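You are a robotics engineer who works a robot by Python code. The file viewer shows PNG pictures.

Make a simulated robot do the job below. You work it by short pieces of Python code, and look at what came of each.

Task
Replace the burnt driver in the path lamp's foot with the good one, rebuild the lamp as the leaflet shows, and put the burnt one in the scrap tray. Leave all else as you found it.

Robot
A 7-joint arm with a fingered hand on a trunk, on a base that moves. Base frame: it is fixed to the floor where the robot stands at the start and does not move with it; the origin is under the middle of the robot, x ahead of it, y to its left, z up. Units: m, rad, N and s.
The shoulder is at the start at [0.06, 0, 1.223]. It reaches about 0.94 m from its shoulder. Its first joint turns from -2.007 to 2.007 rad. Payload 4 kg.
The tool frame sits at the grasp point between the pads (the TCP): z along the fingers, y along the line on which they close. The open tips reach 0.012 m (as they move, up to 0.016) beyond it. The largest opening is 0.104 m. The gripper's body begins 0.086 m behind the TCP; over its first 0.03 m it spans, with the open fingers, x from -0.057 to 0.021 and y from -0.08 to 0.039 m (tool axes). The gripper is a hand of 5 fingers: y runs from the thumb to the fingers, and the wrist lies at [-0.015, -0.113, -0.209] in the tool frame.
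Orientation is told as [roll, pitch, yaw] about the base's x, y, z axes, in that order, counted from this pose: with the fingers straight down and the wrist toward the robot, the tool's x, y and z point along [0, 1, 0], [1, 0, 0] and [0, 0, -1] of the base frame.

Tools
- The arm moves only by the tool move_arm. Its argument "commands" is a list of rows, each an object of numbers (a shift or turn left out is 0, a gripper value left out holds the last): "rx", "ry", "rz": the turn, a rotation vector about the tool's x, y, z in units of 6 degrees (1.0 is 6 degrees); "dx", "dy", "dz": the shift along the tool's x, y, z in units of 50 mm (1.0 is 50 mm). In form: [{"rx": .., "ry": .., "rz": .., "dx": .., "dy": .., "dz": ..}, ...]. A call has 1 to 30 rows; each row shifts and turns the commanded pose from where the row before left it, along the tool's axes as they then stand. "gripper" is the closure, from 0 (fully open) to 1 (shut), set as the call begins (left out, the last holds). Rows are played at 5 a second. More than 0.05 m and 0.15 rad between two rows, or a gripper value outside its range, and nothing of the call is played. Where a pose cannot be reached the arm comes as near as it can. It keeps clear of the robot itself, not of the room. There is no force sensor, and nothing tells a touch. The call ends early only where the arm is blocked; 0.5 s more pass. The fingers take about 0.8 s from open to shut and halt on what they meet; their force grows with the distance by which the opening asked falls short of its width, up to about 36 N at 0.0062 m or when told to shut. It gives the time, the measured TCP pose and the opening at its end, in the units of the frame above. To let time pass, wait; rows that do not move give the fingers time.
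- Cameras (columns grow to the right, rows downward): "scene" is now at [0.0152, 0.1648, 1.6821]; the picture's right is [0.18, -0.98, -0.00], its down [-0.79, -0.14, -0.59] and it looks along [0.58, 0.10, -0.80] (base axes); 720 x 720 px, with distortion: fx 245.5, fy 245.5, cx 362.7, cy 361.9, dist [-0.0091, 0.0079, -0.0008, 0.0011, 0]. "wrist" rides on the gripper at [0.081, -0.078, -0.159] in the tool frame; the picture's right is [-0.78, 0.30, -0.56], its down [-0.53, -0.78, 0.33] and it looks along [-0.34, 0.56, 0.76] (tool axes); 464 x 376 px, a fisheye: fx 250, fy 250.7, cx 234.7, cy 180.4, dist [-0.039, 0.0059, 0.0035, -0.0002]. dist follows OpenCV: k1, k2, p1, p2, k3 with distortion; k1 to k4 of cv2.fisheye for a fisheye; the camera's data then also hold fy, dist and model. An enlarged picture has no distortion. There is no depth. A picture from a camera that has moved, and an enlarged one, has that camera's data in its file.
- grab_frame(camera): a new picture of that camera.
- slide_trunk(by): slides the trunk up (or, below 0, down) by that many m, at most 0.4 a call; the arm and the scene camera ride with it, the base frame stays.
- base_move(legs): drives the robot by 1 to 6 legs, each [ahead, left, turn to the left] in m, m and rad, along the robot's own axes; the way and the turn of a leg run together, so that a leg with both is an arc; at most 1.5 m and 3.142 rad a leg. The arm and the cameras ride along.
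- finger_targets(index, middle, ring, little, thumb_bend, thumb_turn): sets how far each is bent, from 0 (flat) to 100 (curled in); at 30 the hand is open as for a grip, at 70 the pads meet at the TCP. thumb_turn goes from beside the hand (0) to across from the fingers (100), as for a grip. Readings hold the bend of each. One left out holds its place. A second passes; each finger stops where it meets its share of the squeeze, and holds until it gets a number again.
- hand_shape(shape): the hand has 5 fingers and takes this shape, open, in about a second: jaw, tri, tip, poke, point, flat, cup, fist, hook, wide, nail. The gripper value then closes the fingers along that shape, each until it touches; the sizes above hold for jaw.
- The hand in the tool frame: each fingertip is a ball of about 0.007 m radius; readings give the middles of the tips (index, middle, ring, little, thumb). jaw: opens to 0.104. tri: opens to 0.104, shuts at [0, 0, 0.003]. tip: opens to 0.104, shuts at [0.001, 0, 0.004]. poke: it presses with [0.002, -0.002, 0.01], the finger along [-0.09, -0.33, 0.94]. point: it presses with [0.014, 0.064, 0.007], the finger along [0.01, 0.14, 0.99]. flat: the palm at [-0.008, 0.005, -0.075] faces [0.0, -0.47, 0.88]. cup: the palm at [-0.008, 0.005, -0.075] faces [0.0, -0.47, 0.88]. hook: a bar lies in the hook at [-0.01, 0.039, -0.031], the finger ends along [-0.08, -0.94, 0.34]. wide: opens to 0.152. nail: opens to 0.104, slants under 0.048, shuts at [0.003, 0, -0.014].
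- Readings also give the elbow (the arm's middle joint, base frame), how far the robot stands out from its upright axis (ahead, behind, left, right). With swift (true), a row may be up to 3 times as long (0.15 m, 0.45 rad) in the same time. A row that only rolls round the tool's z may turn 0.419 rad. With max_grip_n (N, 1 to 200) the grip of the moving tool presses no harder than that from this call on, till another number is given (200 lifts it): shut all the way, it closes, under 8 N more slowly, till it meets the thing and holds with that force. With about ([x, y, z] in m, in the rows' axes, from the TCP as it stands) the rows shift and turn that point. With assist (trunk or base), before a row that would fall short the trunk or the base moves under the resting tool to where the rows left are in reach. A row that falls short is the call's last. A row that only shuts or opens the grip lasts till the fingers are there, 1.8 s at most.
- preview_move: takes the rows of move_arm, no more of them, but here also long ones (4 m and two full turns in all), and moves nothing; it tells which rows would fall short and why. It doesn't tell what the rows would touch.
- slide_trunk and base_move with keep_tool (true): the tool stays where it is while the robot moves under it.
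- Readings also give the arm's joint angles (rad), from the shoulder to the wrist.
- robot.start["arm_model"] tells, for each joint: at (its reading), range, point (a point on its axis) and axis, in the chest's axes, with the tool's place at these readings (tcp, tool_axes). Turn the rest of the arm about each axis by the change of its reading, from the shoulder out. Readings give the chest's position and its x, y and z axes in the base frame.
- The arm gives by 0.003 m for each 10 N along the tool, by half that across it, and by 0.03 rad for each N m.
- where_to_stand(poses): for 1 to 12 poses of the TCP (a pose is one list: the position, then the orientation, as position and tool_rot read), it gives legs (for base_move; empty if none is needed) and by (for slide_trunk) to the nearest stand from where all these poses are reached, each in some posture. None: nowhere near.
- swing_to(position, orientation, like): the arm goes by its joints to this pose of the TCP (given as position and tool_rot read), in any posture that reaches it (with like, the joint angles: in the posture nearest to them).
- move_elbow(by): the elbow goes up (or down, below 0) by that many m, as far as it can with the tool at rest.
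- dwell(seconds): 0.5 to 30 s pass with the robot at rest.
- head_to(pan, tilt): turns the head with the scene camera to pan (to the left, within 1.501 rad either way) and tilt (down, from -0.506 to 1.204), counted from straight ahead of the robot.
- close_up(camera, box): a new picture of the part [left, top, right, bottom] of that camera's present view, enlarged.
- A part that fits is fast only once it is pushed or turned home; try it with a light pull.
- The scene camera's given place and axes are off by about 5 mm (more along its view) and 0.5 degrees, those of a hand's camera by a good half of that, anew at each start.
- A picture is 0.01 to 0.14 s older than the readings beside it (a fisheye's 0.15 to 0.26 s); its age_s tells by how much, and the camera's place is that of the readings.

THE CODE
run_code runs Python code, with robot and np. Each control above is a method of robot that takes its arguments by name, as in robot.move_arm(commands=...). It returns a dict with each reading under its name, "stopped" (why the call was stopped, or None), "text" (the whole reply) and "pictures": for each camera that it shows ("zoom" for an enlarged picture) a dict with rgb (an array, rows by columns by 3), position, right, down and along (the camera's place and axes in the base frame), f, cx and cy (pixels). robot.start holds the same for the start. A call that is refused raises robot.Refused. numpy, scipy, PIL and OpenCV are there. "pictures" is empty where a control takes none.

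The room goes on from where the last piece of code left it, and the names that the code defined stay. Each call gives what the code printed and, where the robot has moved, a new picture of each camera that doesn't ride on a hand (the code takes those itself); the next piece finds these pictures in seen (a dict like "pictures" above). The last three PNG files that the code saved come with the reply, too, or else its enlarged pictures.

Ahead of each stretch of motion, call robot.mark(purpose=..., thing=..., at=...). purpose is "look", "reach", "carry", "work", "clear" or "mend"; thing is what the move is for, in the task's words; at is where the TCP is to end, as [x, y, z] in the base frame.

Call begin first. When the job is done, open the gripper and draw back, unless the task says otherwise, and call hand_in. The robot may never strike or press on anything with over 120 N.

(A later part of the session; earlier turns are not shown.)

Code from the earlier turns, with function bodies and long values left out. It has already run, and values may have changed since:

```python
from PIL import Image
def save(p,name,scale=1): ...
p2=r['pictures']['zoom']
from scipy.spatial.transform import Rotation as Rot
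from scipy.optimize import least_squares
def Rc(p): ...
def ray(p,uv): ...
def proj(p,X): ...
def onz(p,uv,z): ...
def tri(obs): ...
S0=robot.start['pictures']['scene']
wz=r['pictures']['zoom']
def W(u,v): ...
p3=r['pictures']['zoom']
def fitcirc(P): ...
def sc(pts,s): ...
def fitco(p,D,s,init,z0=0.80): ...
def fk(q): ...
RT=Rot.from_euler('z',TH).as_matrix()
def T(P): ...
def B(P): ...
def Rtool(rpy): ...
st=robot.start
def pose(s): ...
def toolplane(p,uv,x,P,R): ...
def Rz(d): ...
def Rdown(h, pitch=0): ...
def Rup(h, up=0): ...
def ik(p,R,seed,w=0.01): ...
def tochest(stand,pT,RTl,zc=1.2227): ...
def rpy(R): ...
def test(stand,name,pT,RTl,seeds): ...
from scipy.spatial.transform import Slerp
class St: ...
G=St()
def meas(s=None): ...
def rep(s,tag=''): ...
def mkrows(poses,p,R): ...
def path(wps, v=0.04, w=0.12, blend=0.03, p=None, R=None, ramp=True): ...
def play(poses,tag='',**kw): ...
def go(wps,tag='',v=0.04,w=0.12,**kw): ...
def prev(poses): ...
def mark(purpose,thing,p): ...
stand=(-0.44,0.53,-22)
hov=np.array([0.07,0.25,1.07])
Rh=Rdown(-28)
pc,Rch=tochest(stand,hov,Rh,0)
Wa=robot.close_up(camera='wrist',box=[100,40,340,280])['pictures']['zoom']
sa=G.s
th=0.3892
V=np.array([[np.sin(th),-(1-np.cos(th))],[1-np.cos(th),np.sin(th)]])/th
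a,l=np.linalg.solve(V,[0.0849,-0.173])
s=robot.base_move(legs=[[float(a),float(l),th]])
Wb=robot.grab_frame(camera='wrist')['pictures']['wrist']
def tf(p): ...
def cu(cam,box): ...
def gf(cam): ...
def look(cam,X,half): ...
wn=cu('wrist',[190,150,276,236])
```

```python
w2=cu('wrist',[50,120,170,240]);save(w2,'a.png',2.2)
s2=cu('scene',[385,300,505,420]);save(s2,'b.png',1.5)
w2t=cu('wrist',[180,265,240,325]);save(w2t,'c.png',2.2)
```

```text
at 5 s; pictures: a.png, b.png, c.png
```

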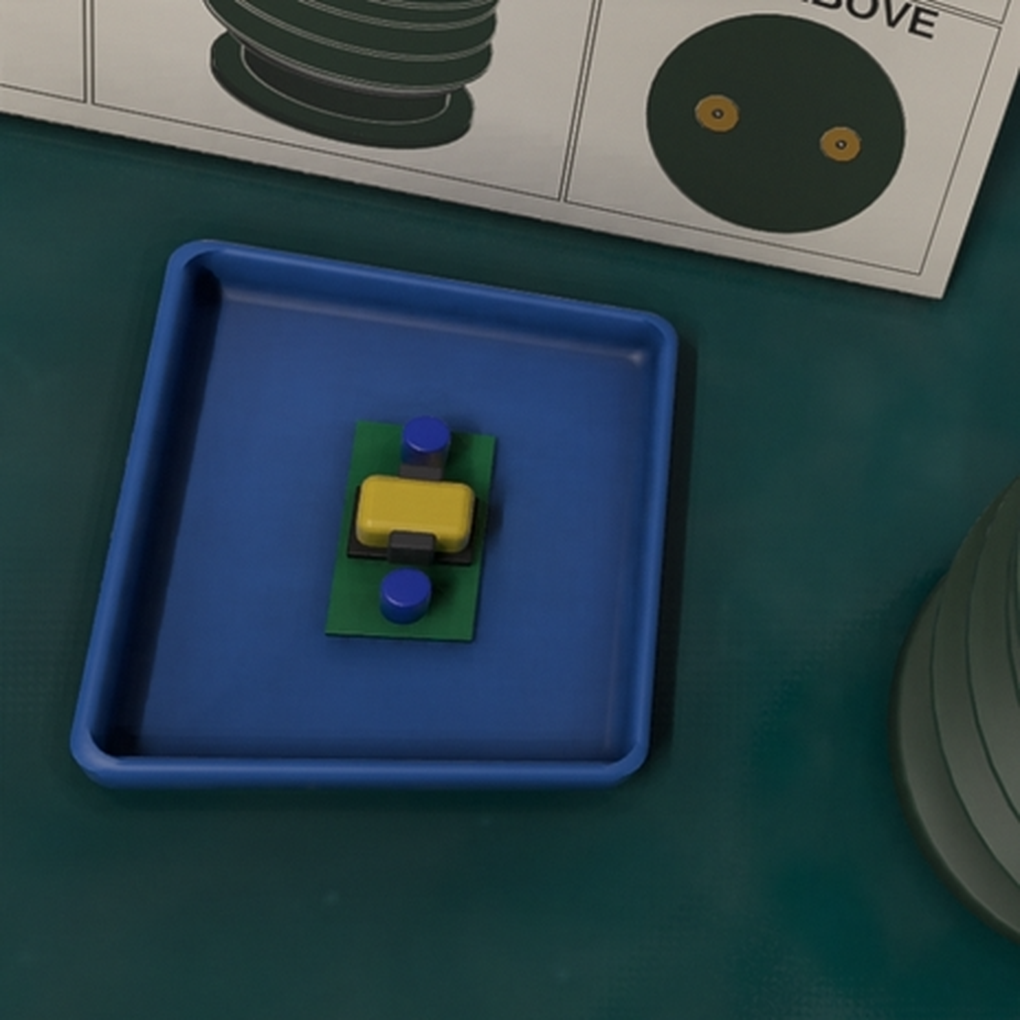

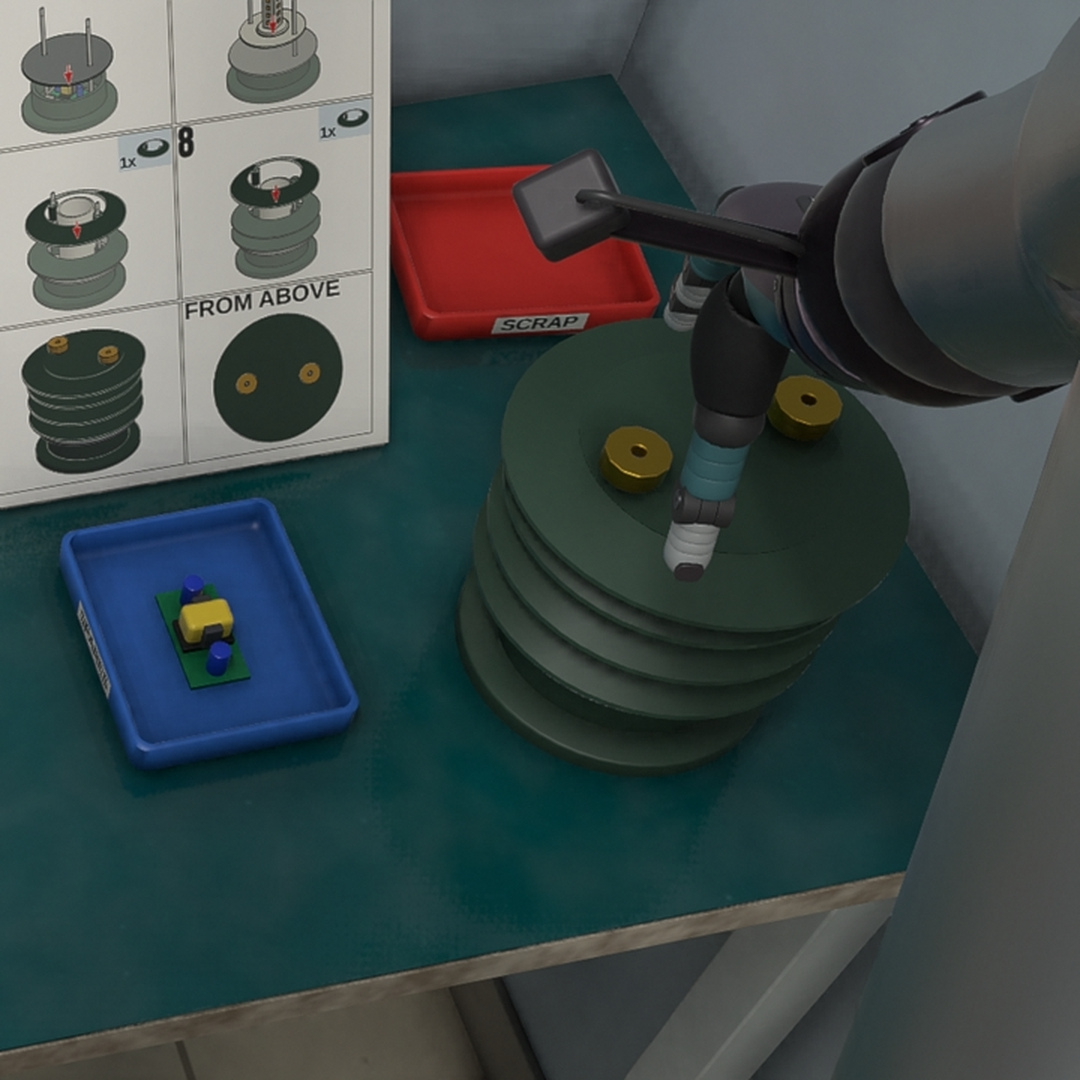

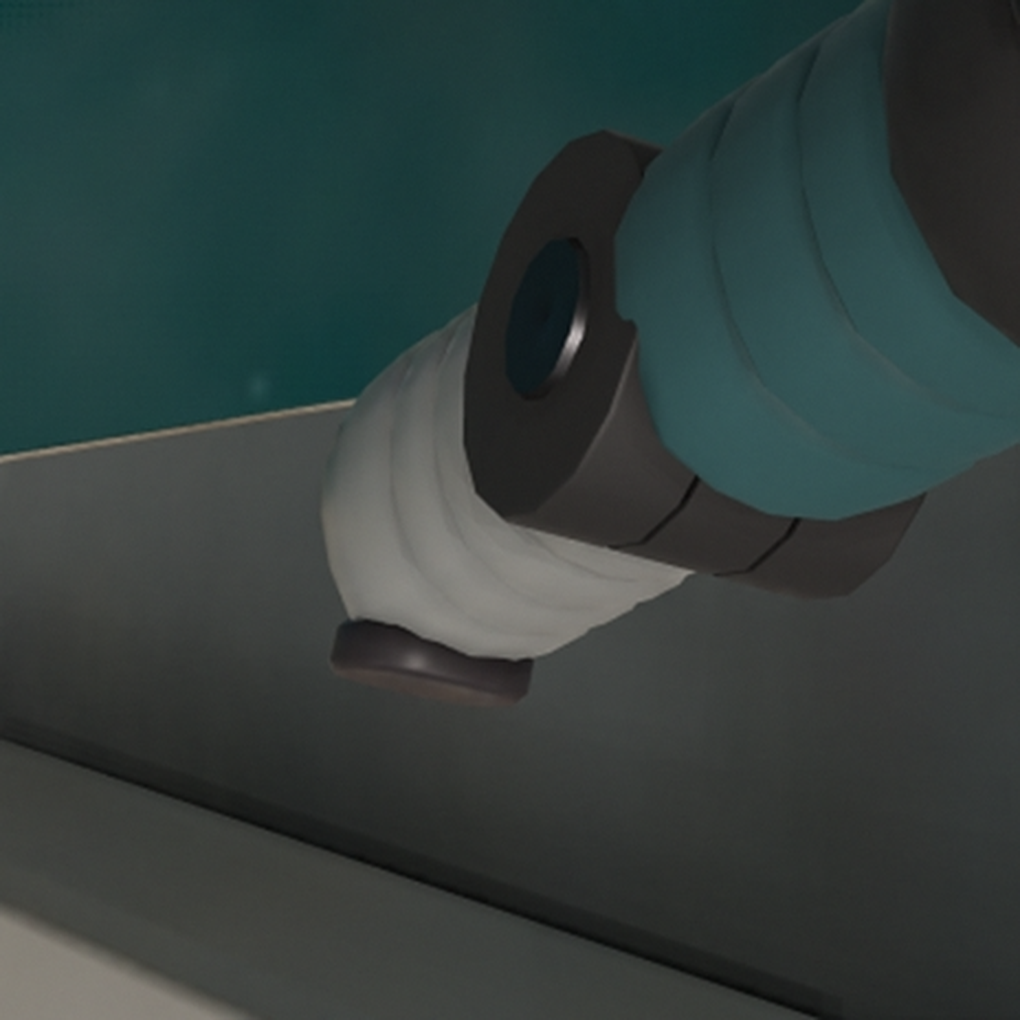

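```python
def wrap(p,cam,s):
    q=tf(p);q['cam']=cam;q['s']=s;return q
OBS=[] # (view,pic,uv,name)
def add(view,pic,s,**pts):
    for n,uv in pts.items(): OBS.append((view,pic,sc(uv,s),n))
add('S0',wrap(p2,'scene',st),1,corner=(696,441),back=(249,71),leafR=(223,338),pcb1=(176,530),pcb2=(208,511),pcb4=(129,477),lfA=(134,327),lfB=(168,310))
add('S0',wrap(p3,'scene',st),1.5,nutA=(440,409),nutB=(670,227))
add('W0',wrap(wz,'wrist',st),1.5,nutA=(541,241),nutB=(613,285),corner=(662,515),leafR=(473,317),pcb1=(336,327),pcb2=(374,340),lfA=(395,227),lfB=(432,246))
add('W1',wrap(Wa,'wrist',sa),2,nutA=(341,375),nutB=(484,338),corner=(581,624),back=(325,35),leafR=(117,302),lfB=(22,221))
add('W2',wn,2.2,nutA=(246,488),nutB=(818,463),T0=(640,208),T1=(800,330),T2=(985,412))
add('W2',w2,2.2,lfA=(717,113),lfB=(840,144),leafR=(942,298),pcb1=(326,634),pcb2=(472,640),pcb3=(496,436),pcb4=(357,421))
add('W2',w2t,2.2,T4=(490,500))
add('S2',s2,1.5,nutA=(638,451),nutB=(808,400),back=(610,74),leafR=(389,443),lfA=(246,383),lfB=(309,373),pcb1=(191,687),pcb2=(249,678),pcb4=(156,594),T4=(688,555))
CAL={'wrist':np.zeros(6),'scene':np.zeros(6)};PTS={};VN={}
def corr(p,c=None,vn=None):
    c=CAL[p['cam']] if c is None else c
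    R=Rc(p);q={k:v for k,v in p.items()};o=p['position']+R@c[:3];R=R@Rot.from_rotvec(c[3:]).as_matrix()
    if vn is not None:
        piv=meas(p['s'])[0] if p['cam']=='wrist' else o
        D=Rot.from_rotvec(vn[3:]).as_matrix();o=piv+D@(o-piv)+vn[:3];R=D@R
    q['position']=o;q['right'],q['down'],q['along']=R.T;return q
def pin(p,X):
    c=(X-p['position'])@Rc(p);return np.array([p['f']*c[0]/c[2]+p['cx'],p['f']*c[1]/c[2]+p['cy']])
def BA(verbose=True):
    views=sorted({o[0] for o in OBS});names=sorted({o[3] for o in OBS if o[3][0]!='T'})
    names=[n for n in names if len({o[0] for o in OBS if o[3]==n})>1]
    obs=[o for o in OBS if o[3] in names or o[3][0]=='T']
    x0=np.r_[CAL['wrist'],CAL['scene'],np.concatenate([VN.get(v,np.zeros(6)) for v in views]),np.concatenate([PTS[n] if n in PTS else tri([(o[1],o[2]) for o in obs if o[3]==n])[0] for n in names])]
    nv=len(views);pre=[(np.array(o[1]['position']),Rc(o[1]),meas(o[1]['s'])) for o in obs]
    def res(x,show=False):
        vn=x[12:12+6*nv].reshape(-1,6);P=x[12+6*nv:].reshape(-1,3);r=[]
        Dv=Rot.from_rotvec(vn[:,3:]).as_matrix();Dc={'wrist':Rot.from_rotvec(x[3:6]).as_matrix(),'scene':Rot.from_rotvec(x[9:12]).as_matrix()}
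        for (v,p,uv,n),(o,R,(tp,tR)) in zip(obs,pre):
            w=p['cam']=='wrist';c=x[:6] if w else x[6:12];i=views.index(v)
            o=o+R@c[:3];R=R@Dc[p['cam']]
            if not(n[0]=='T' and w):
                piv=tp if w else o;o=piv+Dv[i]@(o-piv)+vn[i,:3];R=Dv[i]@R
            if n[0]=='T': X=tp+tR@np.array(p['s']['fingertips'][int(n[1])]);sg=p['f']*(0.004 if w else 0.002)
            else: X=P[names.index(n)];sg=1.0
            cc=(X-o)@R;e=np.array([p['f']*cc[0]/cc[2]+p['cx'],p['f']*cc[1]/cc[2]+p['cy']])-uv
            if show and np.abs(e/sg).max()>1.5:print('  res',v,n,np.round(e,1))
            r+=list(e/sg)
        r+=list(x[:3]/.003)+list(x[3:6]/.005)+list(x[6:9]/.006)+list(x[9:12]/.009)
        r+=list((vn/np.array([.0008]*3+[.0015]*3)).ravel())
        return np.array(r)
    s=least_squares(res,x0,x_scale=1e-3,loss='soft_l1',f_scale=2);x=s.x
    CAL['wrist'],CAL['scene']=x[:6],x[6:12]
    for i,v in enumerate(views):VN[v]=x[12+6*i:18+6*i]
    cov=np.sqrt(np.diag(np.linalg.inv(s.jac.T@s.jac)))
    for i,n in enumerate(names):
        PTS[n]=x[12+6*nv+3*i:15+6*nv+3*i]
        if verbose:print(n,PTS[n],cov[12+6*nv+3*i:15+6*nv+3*i])
    res(x,True);print('cost',s.cost,CAL);
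    if verbose:print({v:np.round(VN[v]*1e3,1) for v in views})
BA()
print(np.linalg.norm(PTS['nutA']-PTS['nutB']))
```

```text
back [ 0.5146 -0.0068  0.8077] [0.0063 0.0057 0.0067]
corner [-0.0033 -0.0045  0.8012] [0.0018 0.0036 0.0039]
leafR [0.276  0.2268 0.8094] [0.002  0.0019 0.0032]
lfA [0.2987 0.3024 0.8492] [0.002  0.0017 0.003 ]
lfB [0.2982 0.2693 0.849 ] [0.002  0.0017 0.003 ]
nutA [0.1325 0.208  0.9697] [0.001  0.0015 0.002 ]
nutB [0.1431 0.1251 0.9697] [0.0012 0.0019 0.0021]
pcb1 [0.154  0.3739 0.8104] [0.0014 0.0014 0.0027]
pcb2 [0.1541 0.3445 0.81  ] [0.0014 0.0014 0.0027]
pcb4 [0.2084 0.374  0.8131] [0.0016 0.0015 0.0031]
cost 7.912840609849746 {'wrist': array([-0.0016, -0.0006, -0.0009, -0.0013, -0.0001, -0.0002]), 'scene': array([ 0.0004, -0.0029, -0.0032,  0.0039,  0.0048,  0.0084])}
{'S0': array([ 0. ,  0. , -0.1,  0.3, -0.4, -0.1]), 'S2': array([ 0. , -0. ,  0.2, -0.4,  0.2, -0.1]), 'W0': array([ 0.1, -0. ,  0. , -0.2,  0.1, -0.1]), 'W1': array([-0.3,  0.2, -0.3,  0.4,  0. ,  0.3]), 'W2': array([ 0.3, -0. ,  0.2, -0.2,  0.1,  0. ])}
0.08352420006638546
at 5 s; pictures: none, as the robot has not moved
```

```python
nA=PTS['nutA'].copy();nB=PTS['nutB'].copy()
mark('reach','left nut of the path lamp',nA+[0,0,.002])
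s=robot.hand_shape(shape='tri');G.s=s;print(s['fingertips'],s['bend'])
Rn=Rdown(-20)
go([(nA+[0,0,.035],Rn)],'pre',gripper=0.58)
print(G.s['fingertips'],G.s['bend'])
w3=look('wrist',nA,50);save(w3,'a.png',2.2)
s3=look('scene',nA+[0,-.03,0],35);save(s3,'b.png',1.5)
w3b=look('wrist',PTS['pcb2']+[.06,-.04,0],70);save(w3b,'c.png',2.2)
```

```text
[[0.0088, 0.0582, 0.0034], [-0.0097, 0.0589, 0.0044], [-0.0252, -0.0069, -0.0534], [-0.0373, -0.0094, -0.055], [-0.0001, -0.0586, 0.0013]] [31.0, 30.0, 93.0, 92.0, 30.0, 97.0]
Traceback (most recent call last):
  File "code17", line 6, in <module>
    go([(nA+[0,0,.035],Rn)],'pre',gripper=0.58)
    ~~^^^^^^^^^^^^^^^^^^^^^^^^^^^^^^^^^^^^^^^^^
  File "code12", line 41, in go
    def go(wps,tag='',v=0.04,w=0.12,**kw): return play(path(wps,v,w),tag,**kw)
                                                  ~~~~^^^^^^^^^^^^^^^^^^^^^^^^
  File "code12", line 38, in play
    s=robot.move_arm(commands=rows,**{k:v for k,v in kw.items() if k!='gripper'});G.p,G.R=ch[-1];rep(s,tag)
Refused: a row must be an object with the names that the interface gives
at 6 s; pictures: scene
```

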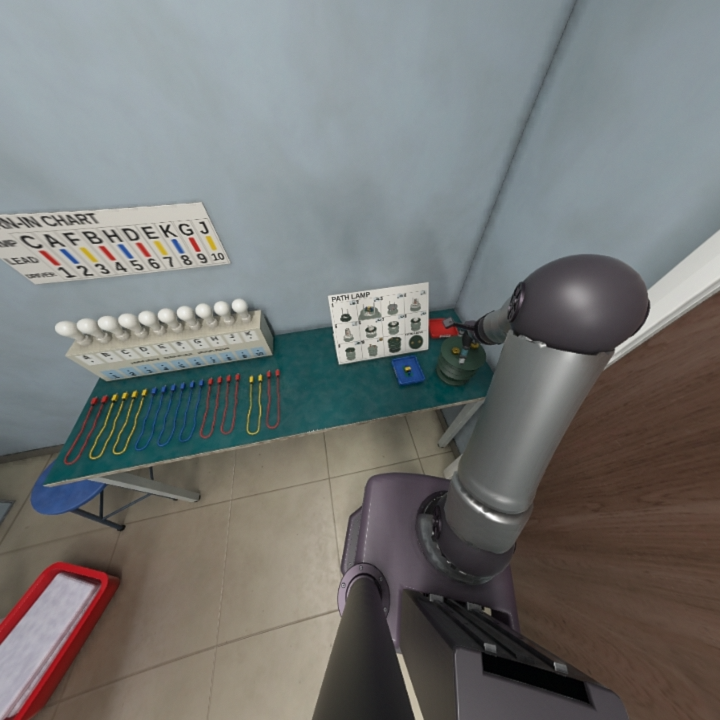

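```python
def play(poses,tag='',**kw):
    s=None
    for i in range(0,len(poses),30):
        ch=poses[i:i+30];rows=mkrows(ch,G.p,G.R)
        s=robot.move_arm(commands=rows,**kw);G.p,G.R=ch[-1];rep(s,tag);kw.pop('gripper',None)
        if s['stopped']: print(s['text']);break
    return s
go([(nA+[0,0,.035],Rn)],'pre',gripper=0.58)
print(G.s['fingertips'],G.s['bend'])
w3=look('wrist',nA,50);save(w3,'a.png',2.2)
s3=look('scene',nA+[0,-.03,0],35);save(s3,'b.png',1.5)
w3b=look('wrist',PTS['pcb2']+[.06,-.04,0],70);save(w3b,'c.png',2.2)
```

```text
pre t 7.8 stop None pos [0.1323 0.2063 1.0033] err mm [-0.2 -1.6 -1.4] rot [-0.32  0.12 -0.24] open 0.0437 q [ 0.22  0.79  0.02  1.6   0.82  0.18 -1.01] elb [-0.18  0.36  1.47]
[[0.0085, 0.0291, 0.0033], [-0.0087, 0.0292, 0.0043], [-0.0247, -0.007, -0.0555], [-0.0374, -0.0083, -0.0619], [-0.0004, -0.0298, 0.0033]] [53.0, 54.0, 95.0, 96.0, 53.0, 100.0]
at 8 s; pictures: scene, a.png, b.png, c.png
```

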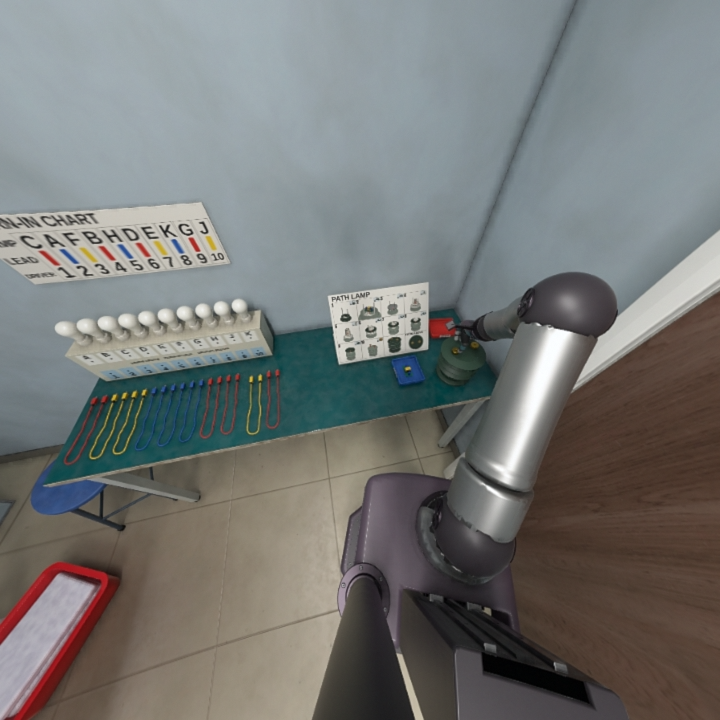

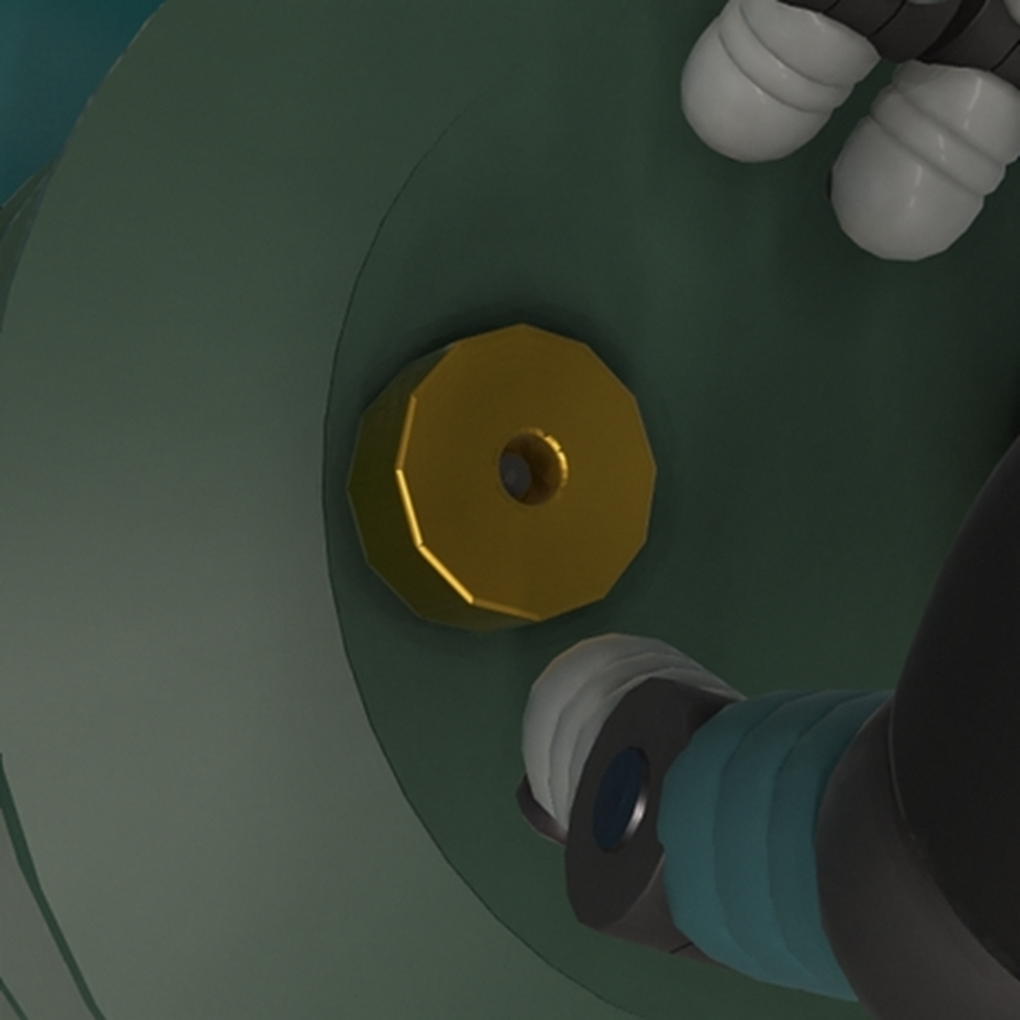

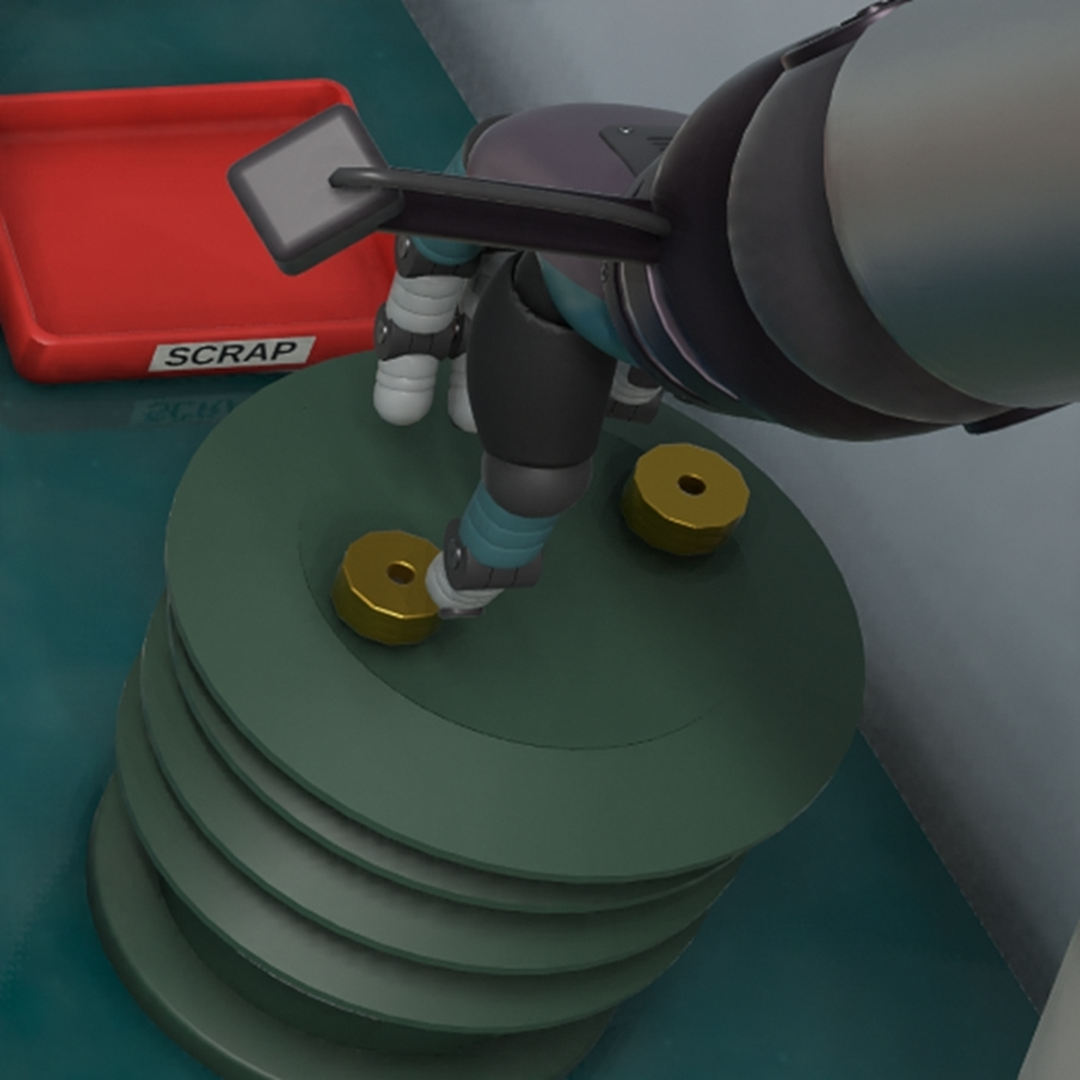

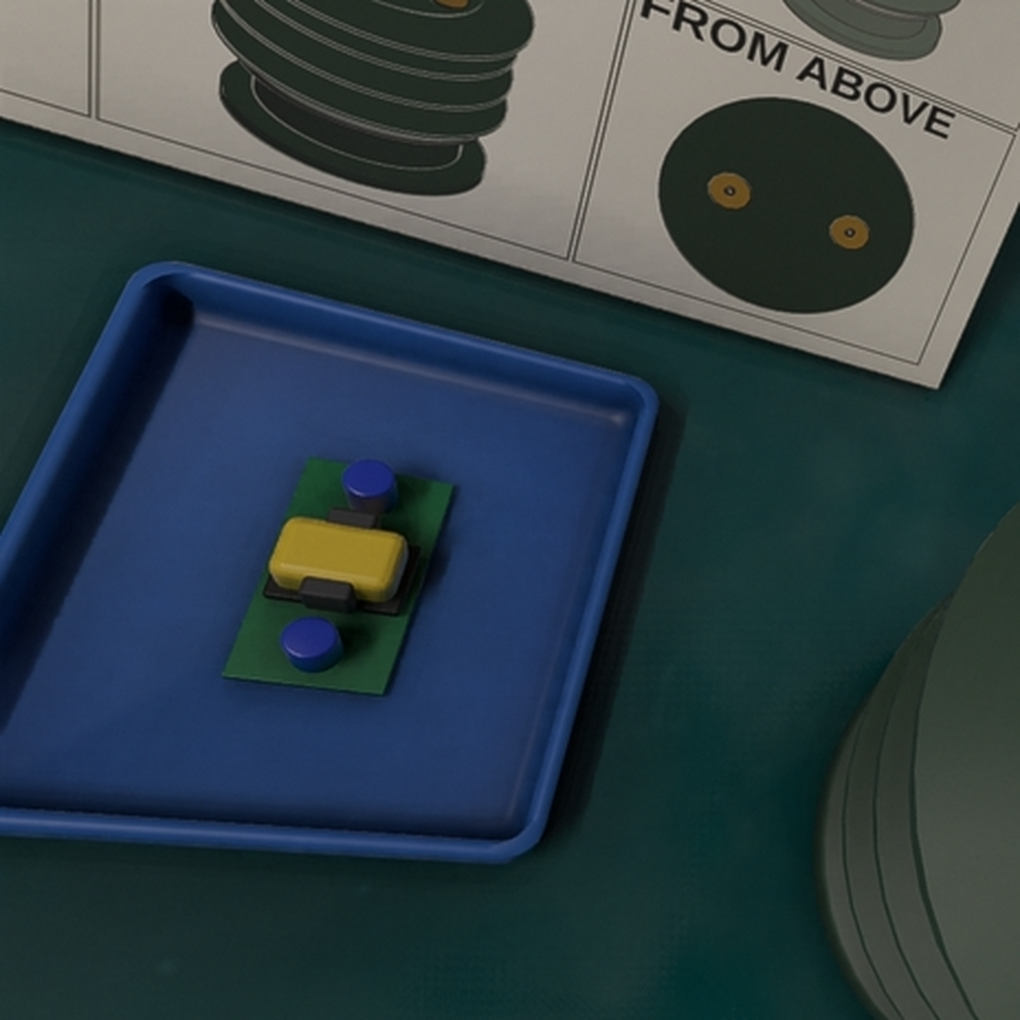

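```python
add('W3',w3,2.2,nutA=(532,467),T0=(754,88),T1=(905,186),T4=(615,728))
add('W3',w3b,2.2,lfA=(729,190),lfB=(849,232),leafR=(937,388),pcb1=(223,677),pcb2=(384,695),pcb3=(454,484),pcb4=(309,458))
add('S3',s3,1.5,nutA=(401,572),nutB=(692,483),T0=(403,398),T4=(460,580))
BA()
def cc(p,view=None): return corr(p,None,VN.get(view) if view else None)
c3=cc(w3,'W3');zt=PTS['nutA'][2]
V=onz(c3,sc([(522,324),(585,343),(637,397),(657,468),(646,540),(604,598),(539,622),(470,602),(418,545),(398,470),(412,396),(456,343)],2.2),zt)
print(fitcirc(V))
for zb in (.955,.957,.959):
    Vb=onz(c3,sc([(360,416),(347,489),(365,561),(418,616),(483,633)],2.2),zb);print(zb,np.linalg.norm(Vb[:,:2]-fitcirc(V)[0],axis=1))
print('hole',fitcirc(onz(c3,sc([(498,467),(533,428),(568,467),(533,506)],2.2),zt)))
print('top disc',fitcirc(onz(c3,sc([(460,115),(380,222),(323,450),(345,640),(430,840),(610,1003)],2.2),zt-.012)))
```

```text
back [ 0.5148 -0.0048  0.8075] [0.0062 0.0055 0.0065]
corner [-0.0032 -0.0037  0.8009] [0.0017 0.0035 0.0038]
leafR [0.2756 0.2284 0.8098] [0.0017 0.0016 0.003 ]
lfA [0.2982 0.3038 0.8495] [0.0017 0.0013 0.0027]
lfB [0.2979 0.2707 0.8492] [0.0018 0.0014 0.0027]
nutA [0.1321 0.2089 0.9699] [0.0008 0.0012 0.0017]
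nutB [0.1429 0.126  0.9698] [0.001  0.0016 0.0019]
pcb1 [0.1532 0.3751 0.8109] [0.0011 0.0012 0.0024]
pcb2 [0.1535 0.3457 0.8102] [0.0011 0.0012 0.0024]
pcb3 [0.2084 0.3457 0.813 ] [0.0023 0.0012 0.0056]
pcb4 [0.2079 0.3752 0.8131] [0.0013 0.0012 0.0026]
  res W2 T4 [-11.2  -5.2]
  res W3 T4 [ 6.1 10.6]
cost 16.777431831363256 {'wrist': array([-0.0005, -0.0004, -0.0013, -0.0013, -0.0032, -0.0018]), 'scene': array([ 0.0021, -0.0029, -0.0048,  0.0032,  0.0024,  0.0077])}
{'S0': array([-0. ,  0. , -0.1,  0.3, -0.2, -0.1]), 'S2': array([ 0. ,  0. ,  0.2, -0.2,  0. ,  0.1]), 'S3': array([-0. , -0. ,  0. , -0.1, -0.1, -0.1]), 'W0': array([ 0.1, -0.1,  0. , -0.3,  0. , -0.2]), 'W1': array([-0.3,  0.4, -0.4,  0.5, -0. ,  0.4]), 'W2': array([ 0.4,  0.6, -0. ,  0.1, -0.6, -0.1]), 'W3': array([-0.2, -1. ,  0.3, -0.1,  0.8,  0.1])}
(array([0.1318, 0.209 ]), np.float64(0.013898507058253837), array([-0.    ,  0.    ,  0.0001, -0.0001, -0.0001, -0.    ,  0.0001,
        0.    ,  0.    , -0.0001, -0.    ,  0.    ]))
0.955 [0.013  0.0121 0.0122 0.0126 0.0135]
0.957 [0.0135 0.013  0.0131 0.0132 0.0136]
0.959 [0.0141 0.0139 0.014  0.0139 0.0138]
hole (array([0.132 , 0.2089]), np.float64(0.003703710308939122), array([ 0., -0.,  0., -0.]))
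top disc (array([0.1362, 0.1706]), np.float64(0.05460998195236039), array([-0.0001,  0.0001, -0.    , -0.0002,  0.0002, -0.0001]))
at 8 s; pictures: none, as the robot has not moved
```

```python
def truepose(view,s=None):
    p,R=meas(s);vn=VN[view];return p+vn[:3],Rot.from_rotvec(vn[3:]).as_matrix()@R
tp,tR=truepose('W3');nA=PTS['nutA'].copy();nB=PTS['nutB'].copy();d=G.p-tp;print(d)
tgt=np.r_[nA[:2],0.9715]
go([(tgt+d+[0,0,.008],Rn,.02),(tgt+d,Rn,.006)],'down')
w4=look('wrist',nA,50);save(w4,'a.png',2.2)
s4=look('scene',nA+[0,-.03,0],35);save(s4,'b.png',1.5);print(G.s['fingertips'])
```

```text
[0.0004 0.0026 0.001 ]
down t 8.9 stop None pos [0.1332 0.2119 0.9736] err mm [0.7 0.4 1.1] rot [-0.32  0.12 -0.24] open 0.0437 q [ 0.28  0.86  0.12  1.6   0.82  0.09 -1.06] elb [-0.18  0.34  1.45]
[[0.0085, 0.0291, 0.0033], [-0.0087, 0.0292, 0.0043], [-0.0247, -0.007, -0.0555], [-0.0374, -0.0083, -0.0619], [-0.0004, -0.0298, 0.0033]]
at 9 s; pictures: scene, a.png, b.png
```

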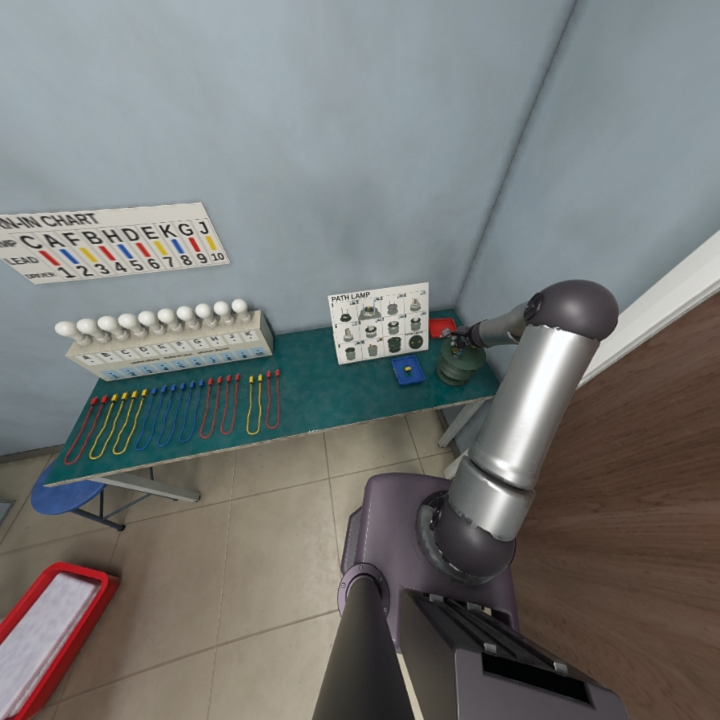

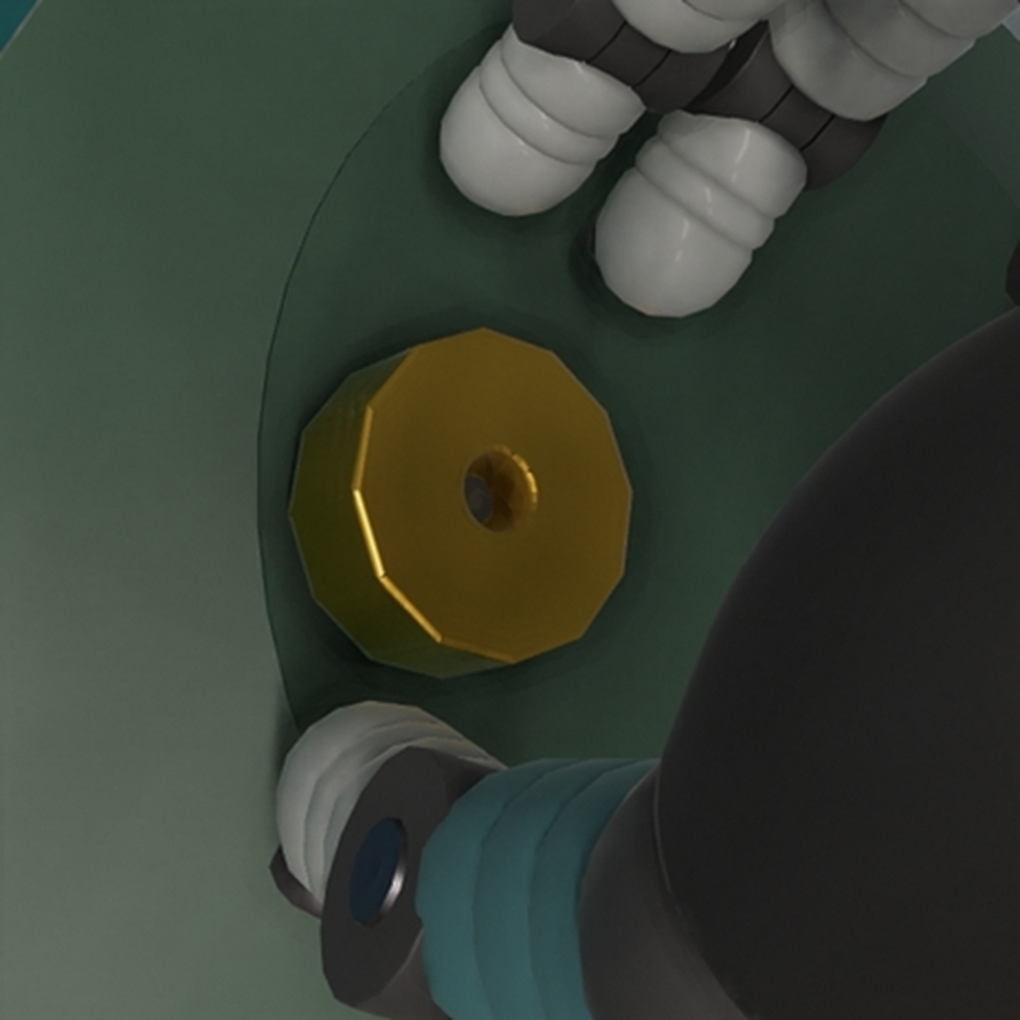

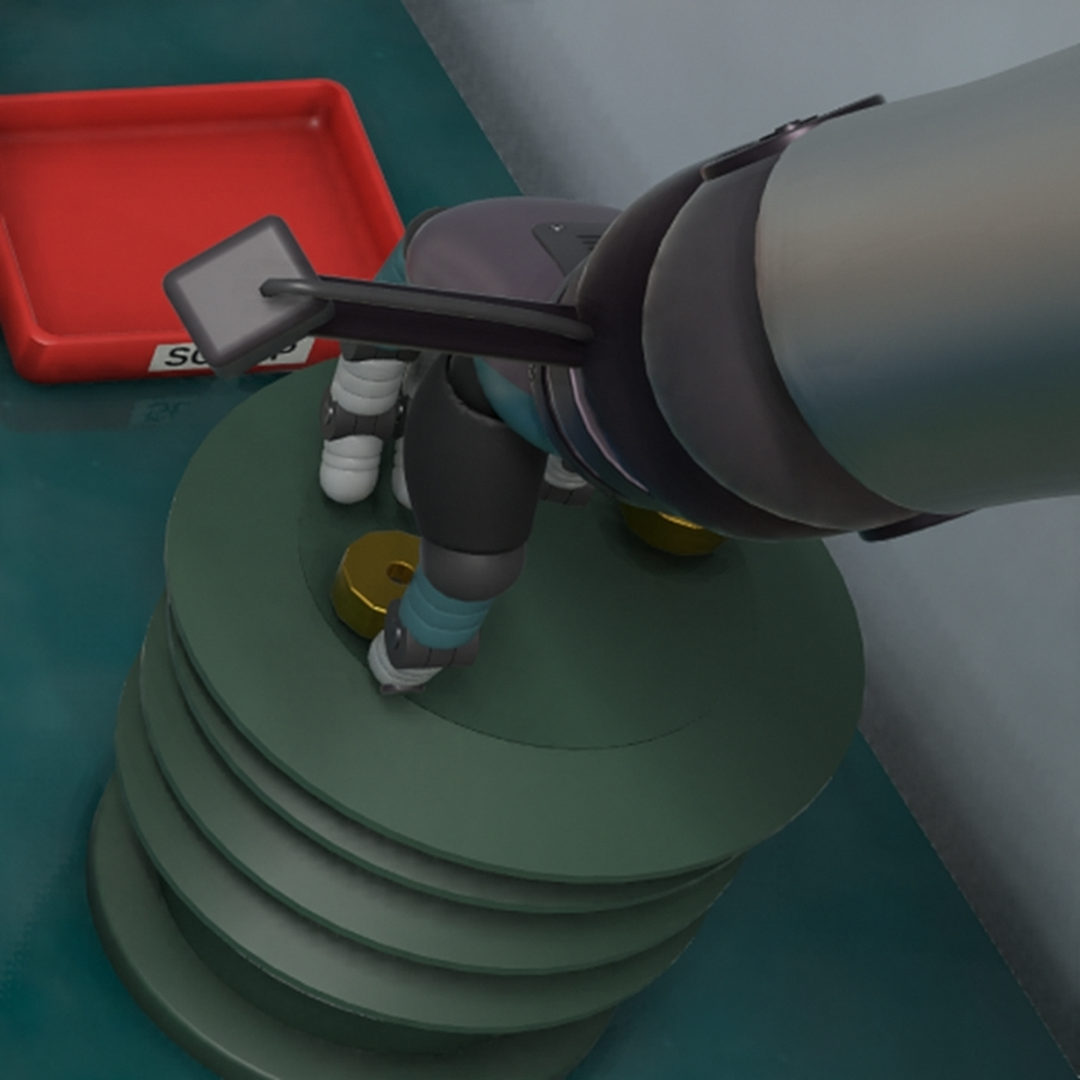

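```python
def toolcam(p):
    # camera in the tool frame, calibrated
    c=corr(p);P,R=meas(p['s']);q=dict(c);q['position']=R.T@(c['position']-P)
    for k in('right','down','along'):q[k]=R.T@c[k]
    return q
def nutpose(p,verts,s=2.2,r=0.0139,free=False):
    t=toolcam(p);uv=sc(verts,s);X0=onz(t,uv,0.0);c0=X0.mean(0)
    a=np.arctan2(X0[:,1]-c0[1],X0[:,0]-c0[0]);k=np.round((a-a[0])/(np.pi/6))
    def res(x):
        A=x[3]+k*np.pi/6;L=np.c_[r*np.cos(A),r*np.sin(A),0*A]
        if free:L=Rot.from_rotvec([x[4],x[5],0]).apply(L)
        return (proj(t,L+x[:3])-uv).ravel()
    o=least_squares(res,np.r_[c0,a[0],[0,0] if free else []],x_scale=.01);return o.x,np.std(o.fun)
v3=[(522,324),(585,343),(637,397),(657,468),(646,540),(604,598),(539,622),(470,602),(418,545),(398,470),(412,396),(456,343)]
v4=[(483,327),(553,351),(609,412),(633,493),(624,574),(582,638),(513,663),(438,640),(380,576),(355,490),(368,407),(413,349)]
print(nutpose(w3,v3),nutpose(w4,v4),nutpose(w4,v4,free=True))
for w in (w3,w4): print(toolcam(w)['position'],toolcam(w)['along'])
for s_ in (w3['s'],w4['s']):
    t,Rq,_=fk(np.array(s_['joint angles']));print(t,s_['chest position'],s_['chest axes'])
```

```text
(array([ 0.0035, -0.0014,  0.034 ,  1.0892]), np.float64(0.5659703364574604)) (array([-0.002 , -0.0017,  0.0059,  1.0899]), np.float64(0.6205377003713155)) (array([-0.0021, -0.0016,  0.0062,  1.0918, -0.0001, -0.0102]), np.float64(0.5966227590044773))
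[ 0.0826 -0.0789 -0.1603] [-0.3328  0.5545  0.7627]
[ 0.0817 -0.0797 -0.1595] [-0.3323  0.5539  0.7634]
[ 0.6513 -0.0829 -0.2177] [0.0854, -0.1761, 1.2238] [[0.9247, 0.3806, -0.0018], [-0.3806, 0.9247, -0.0003], [0.0016, 0.001, 1.0]]
[ 0.651  -0.0782 -0.2476] [0.0859, -0.176, 1.2226] [[0.9247, 0.3806, -0.0019], [-0.3806, 0.9247, -0.0002], [0.0017, 0.0009, 1.0]]
at 9 s; pictures: none, as the robot has not moved
```

```python
for p in (s2,s3,s4): print(p['position'],p['along'],p['right'])
def nutworld(c,verts,s=2.2,r=0.0139,z=.97):
    uv=sc(verts,s);X0=onz(c,uv,z);c0=X0.mean(0)
    a=np.arctan2(X0[:,1]-c0[1],X0[:,0]-c0[0]);k=np.round((a-a[0])/(np.pi/6))
    def res(x):
        A=x[3]+k*np.pi/6;L=np.c_[r*np.cos(A),r*np.sin(A),0*A]
        return (proj(c,L+x[:3])-uv).ravel()
    o=least_squares(res,np.r_[c0,a[0]],x_scale=.01);return o.x,np.std(o.fun)
v2=[(222,369),(278,380),(326,423),(353,487),(351,548),(318,595),(268,614),(207,601),(158,558),(131,496),(135,432),(167,386)]
for w,v in((wn,v2),(w3,v3),(w4,v4)):print(nutworld(corr(w),v))
for w in (OBS[10][1],OBS[18][1],wn,w3,w4):
    P,R=meas(w['s']);print(w['cam'],R.T@(w['position']-P),R.T@w['along'],R.T@w['right'])
```

```text
[-0.365   0.677   1.6818] [ 0.5797 -0.1215 -0.8057] [-0.2051 -0.9787  0.    ]
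[-0.3647  0.6766  1.6818] [ 0.5795 -0.1213 -0.8058] [-0.205  -0.9788 -0.0001]
[-0.3647  0.6764  1.6818] [ 0.5796 -0.1213 -0.8059] [-0.205  -0.9788 -0.0002]
(array([0.131 , 0.2092, 0.9713, 0.1307]), np.float64(0.589360324379822))
(array([0.1321, 0.21  , 0.9694, 0.1295]), np.float64(0.5812434082527004))
(array([0.1308, 0.2108, 0.9679, 0.1289]), np.float64(0.655703105861322))
wrist [ 0.0808 -0.0775 -0.1602] [-0.3342  0.5555  0.7613] [-0.7764  0.2956 -0.5565]
wrist [ 0.0784 -0.0769 -0.159 ] [-0.3347  0.5556  0.7611] [-0.7756  0.2963 -0.5574]
wrist [ 0.08   -0.0771 -0.1593] [-0.336   0.5544  0.7614] [-0.7761  0.2952 -0.5573]
wrist [ 0.0816 -0.0784 -0.1595] [-0.3346  0.5565  0.7605] [-0.7777  0.2925 -0.5562]
wrist [ 0.0807 -0.0792 -0.1587] [-0.3341  0.5558  0.7612] [-0.7769  0.2949 -0.5562]
at 9 s; pictures: none, as the robot has not moved
```

```python
MP=np.array([0.0803,-0.0778,-0.1593]);al=np.array([-0.3347,0.5556,0.7611]);ri=np.array([-0.7765,0.295,-0.5568]);al/=np.linalg.norm(al);ri-=al*(al@ri);ri/=np.linalg.norm(ri);MR=np.array([ri,np.cross(al,ri),al]).T
def toolcam(p):
    q=dict(p);q['position']=MP.copy();q['right'],q['down'],q['along']=MR.T;return corr(q)
def fkT(s=None):
    s=s or G.s;t,Rq,_=fk(np.array(s['joint angles']));return G.cR@t+G.cp,G.cR@Rq
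G.cR=RT.T@np.array([[0.9247,0.3806,-0.0018],[-0.3806,0.9247,-0.0003],[0.0016,0.001,1.0]]).T;G.cp=T([0.0854,-0.1761,1.2232])
print(nutpose(w3,v3),nutpose(w4,v4));print(fkT(w3['s'])[0],fkT()[0])
go([(G.p+G.R@[-.002,0,.0035],Rn,.003)],'fine');print(fkT()[0])
w5=look('wrist',nA,50);save(w5,'a.png',2.2)
```

```text
(array([ 0.0021, -0.0011,  0.0343,  1.0868]), np.float64(0.5644027721001312)) (array([-0.0025, -0.0004,  0.0052,  1.0897]), np.float64(0.6236545671039347))
[0.131  0.2074 1.0044] [0.1324 0.2119 0.9744]
fine t 9.6 stop None pos [0.1332 0.2107 0.9696] err mm [1.4 1.  0.6] rot [-0.32  0.12 -0.24] open 0.0437 q [ 0.29  0.87  0.12  1.59  0.82  0.09 -1.07] elb [-0.18  0.34  1.45]
[0.1314 0.2104 0.9708]
at 10 s; pictures: scene, a.png
```

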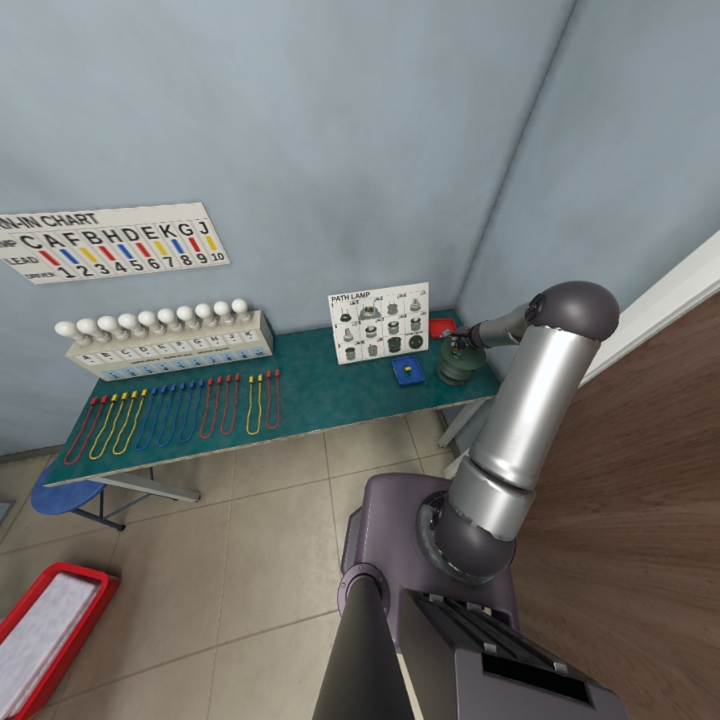

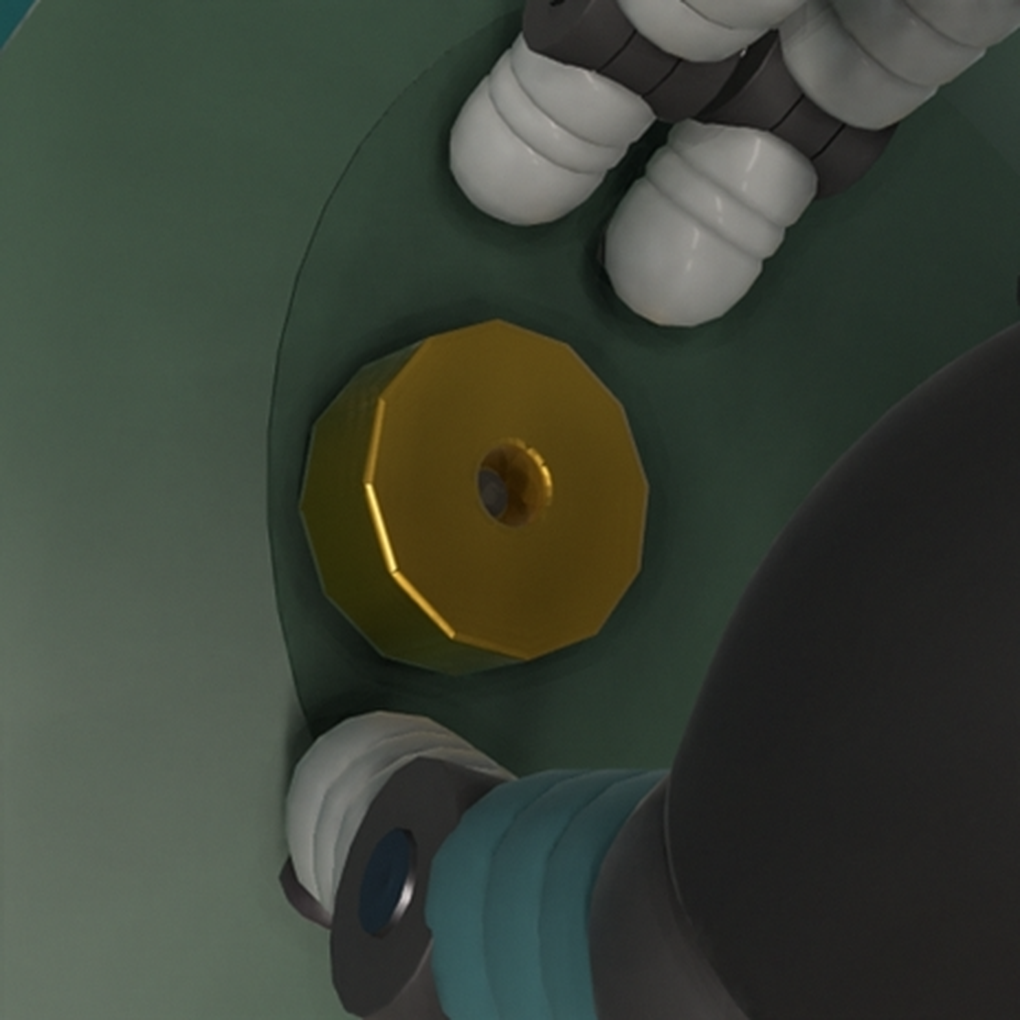

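```python
v5=[(498,320),(568,343),(625,406),(649,488),(641,570),(598,635),(527,660),(452,637),(393,571),(368,485),(381,400),(427,341)]
print(nutpose(w5,v5))
def grip(g,tag='grip',**kw):
    s=robot.move_arm(commands=[{}],gripper=g,**kw);rep(s,tag);print('   tips',s['fingertips'],s['bend']);return s
LBOX=[425,325,495,395]
sb=cu('scene',LBOX)
mark('work','left nut of the path lamp',nA+[0,0,.025])
grip(1.0,max_grip_n=25)
w6=look('wrist',nA,50);save(w6,'a.png',2.2)
gA=(G.p.copy(),G.R.copy(),fkT())
go([(G.p+[0,0,.004],Rn,.002)],'pull');print(fkT()[0],gA[2][0])
w7=cu('wrist',[0,0,1,1]) if False else look('wrist',nA,50);save(w7,'b.png',2.2)
sa_=cu('scene',LBOX)
Image.fromarray(np.hstack([sb['rgb'],sa_['rgb']])).save('c.png')
```

```text
(array([-0.0011, -0.0003,  0.0025,  1.0893]), np.float64(0.6415119515157427))
grip t 11.7 stop None pos [0.1326 0.2119 0.97  ] err mm [0.8 2.3 1. ] rot [-0.32  0.12 -0.24] open 0.0212 q [ 0.29  0.87  0.13  1.59  0.82  0.09 -1.07] elb [-0.18  0.34  1.45]
   tips [[0.0079, 0.0156, 0.0037], [-0.0095, 0.0161, 0.0026], [-0.0245, -0.0069, -0.0622], [-0.0357, -0.0079, -0.0676], [0.0014, -0.0178, 0.0027]] [63.0, 63.0, 99.0, 100.0, 61.0, 100.0]
pull t 12.8 stop None pos [0.132  0.21   0.9709] err mm [ 0.2  0.3 -2.1] rot [-0.1   0.22 -0.41] open 0.0183 q [ 0.29  0.86  0.12  1.6   0.82  0.09 -1.06] elb [-0.18  0.34  1.45]
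[0.1304 0.211  0.9725] [0.1317 0.2105 0.971 ]
at 13 s; pictures: scene, a.png, b.png, c.png
```

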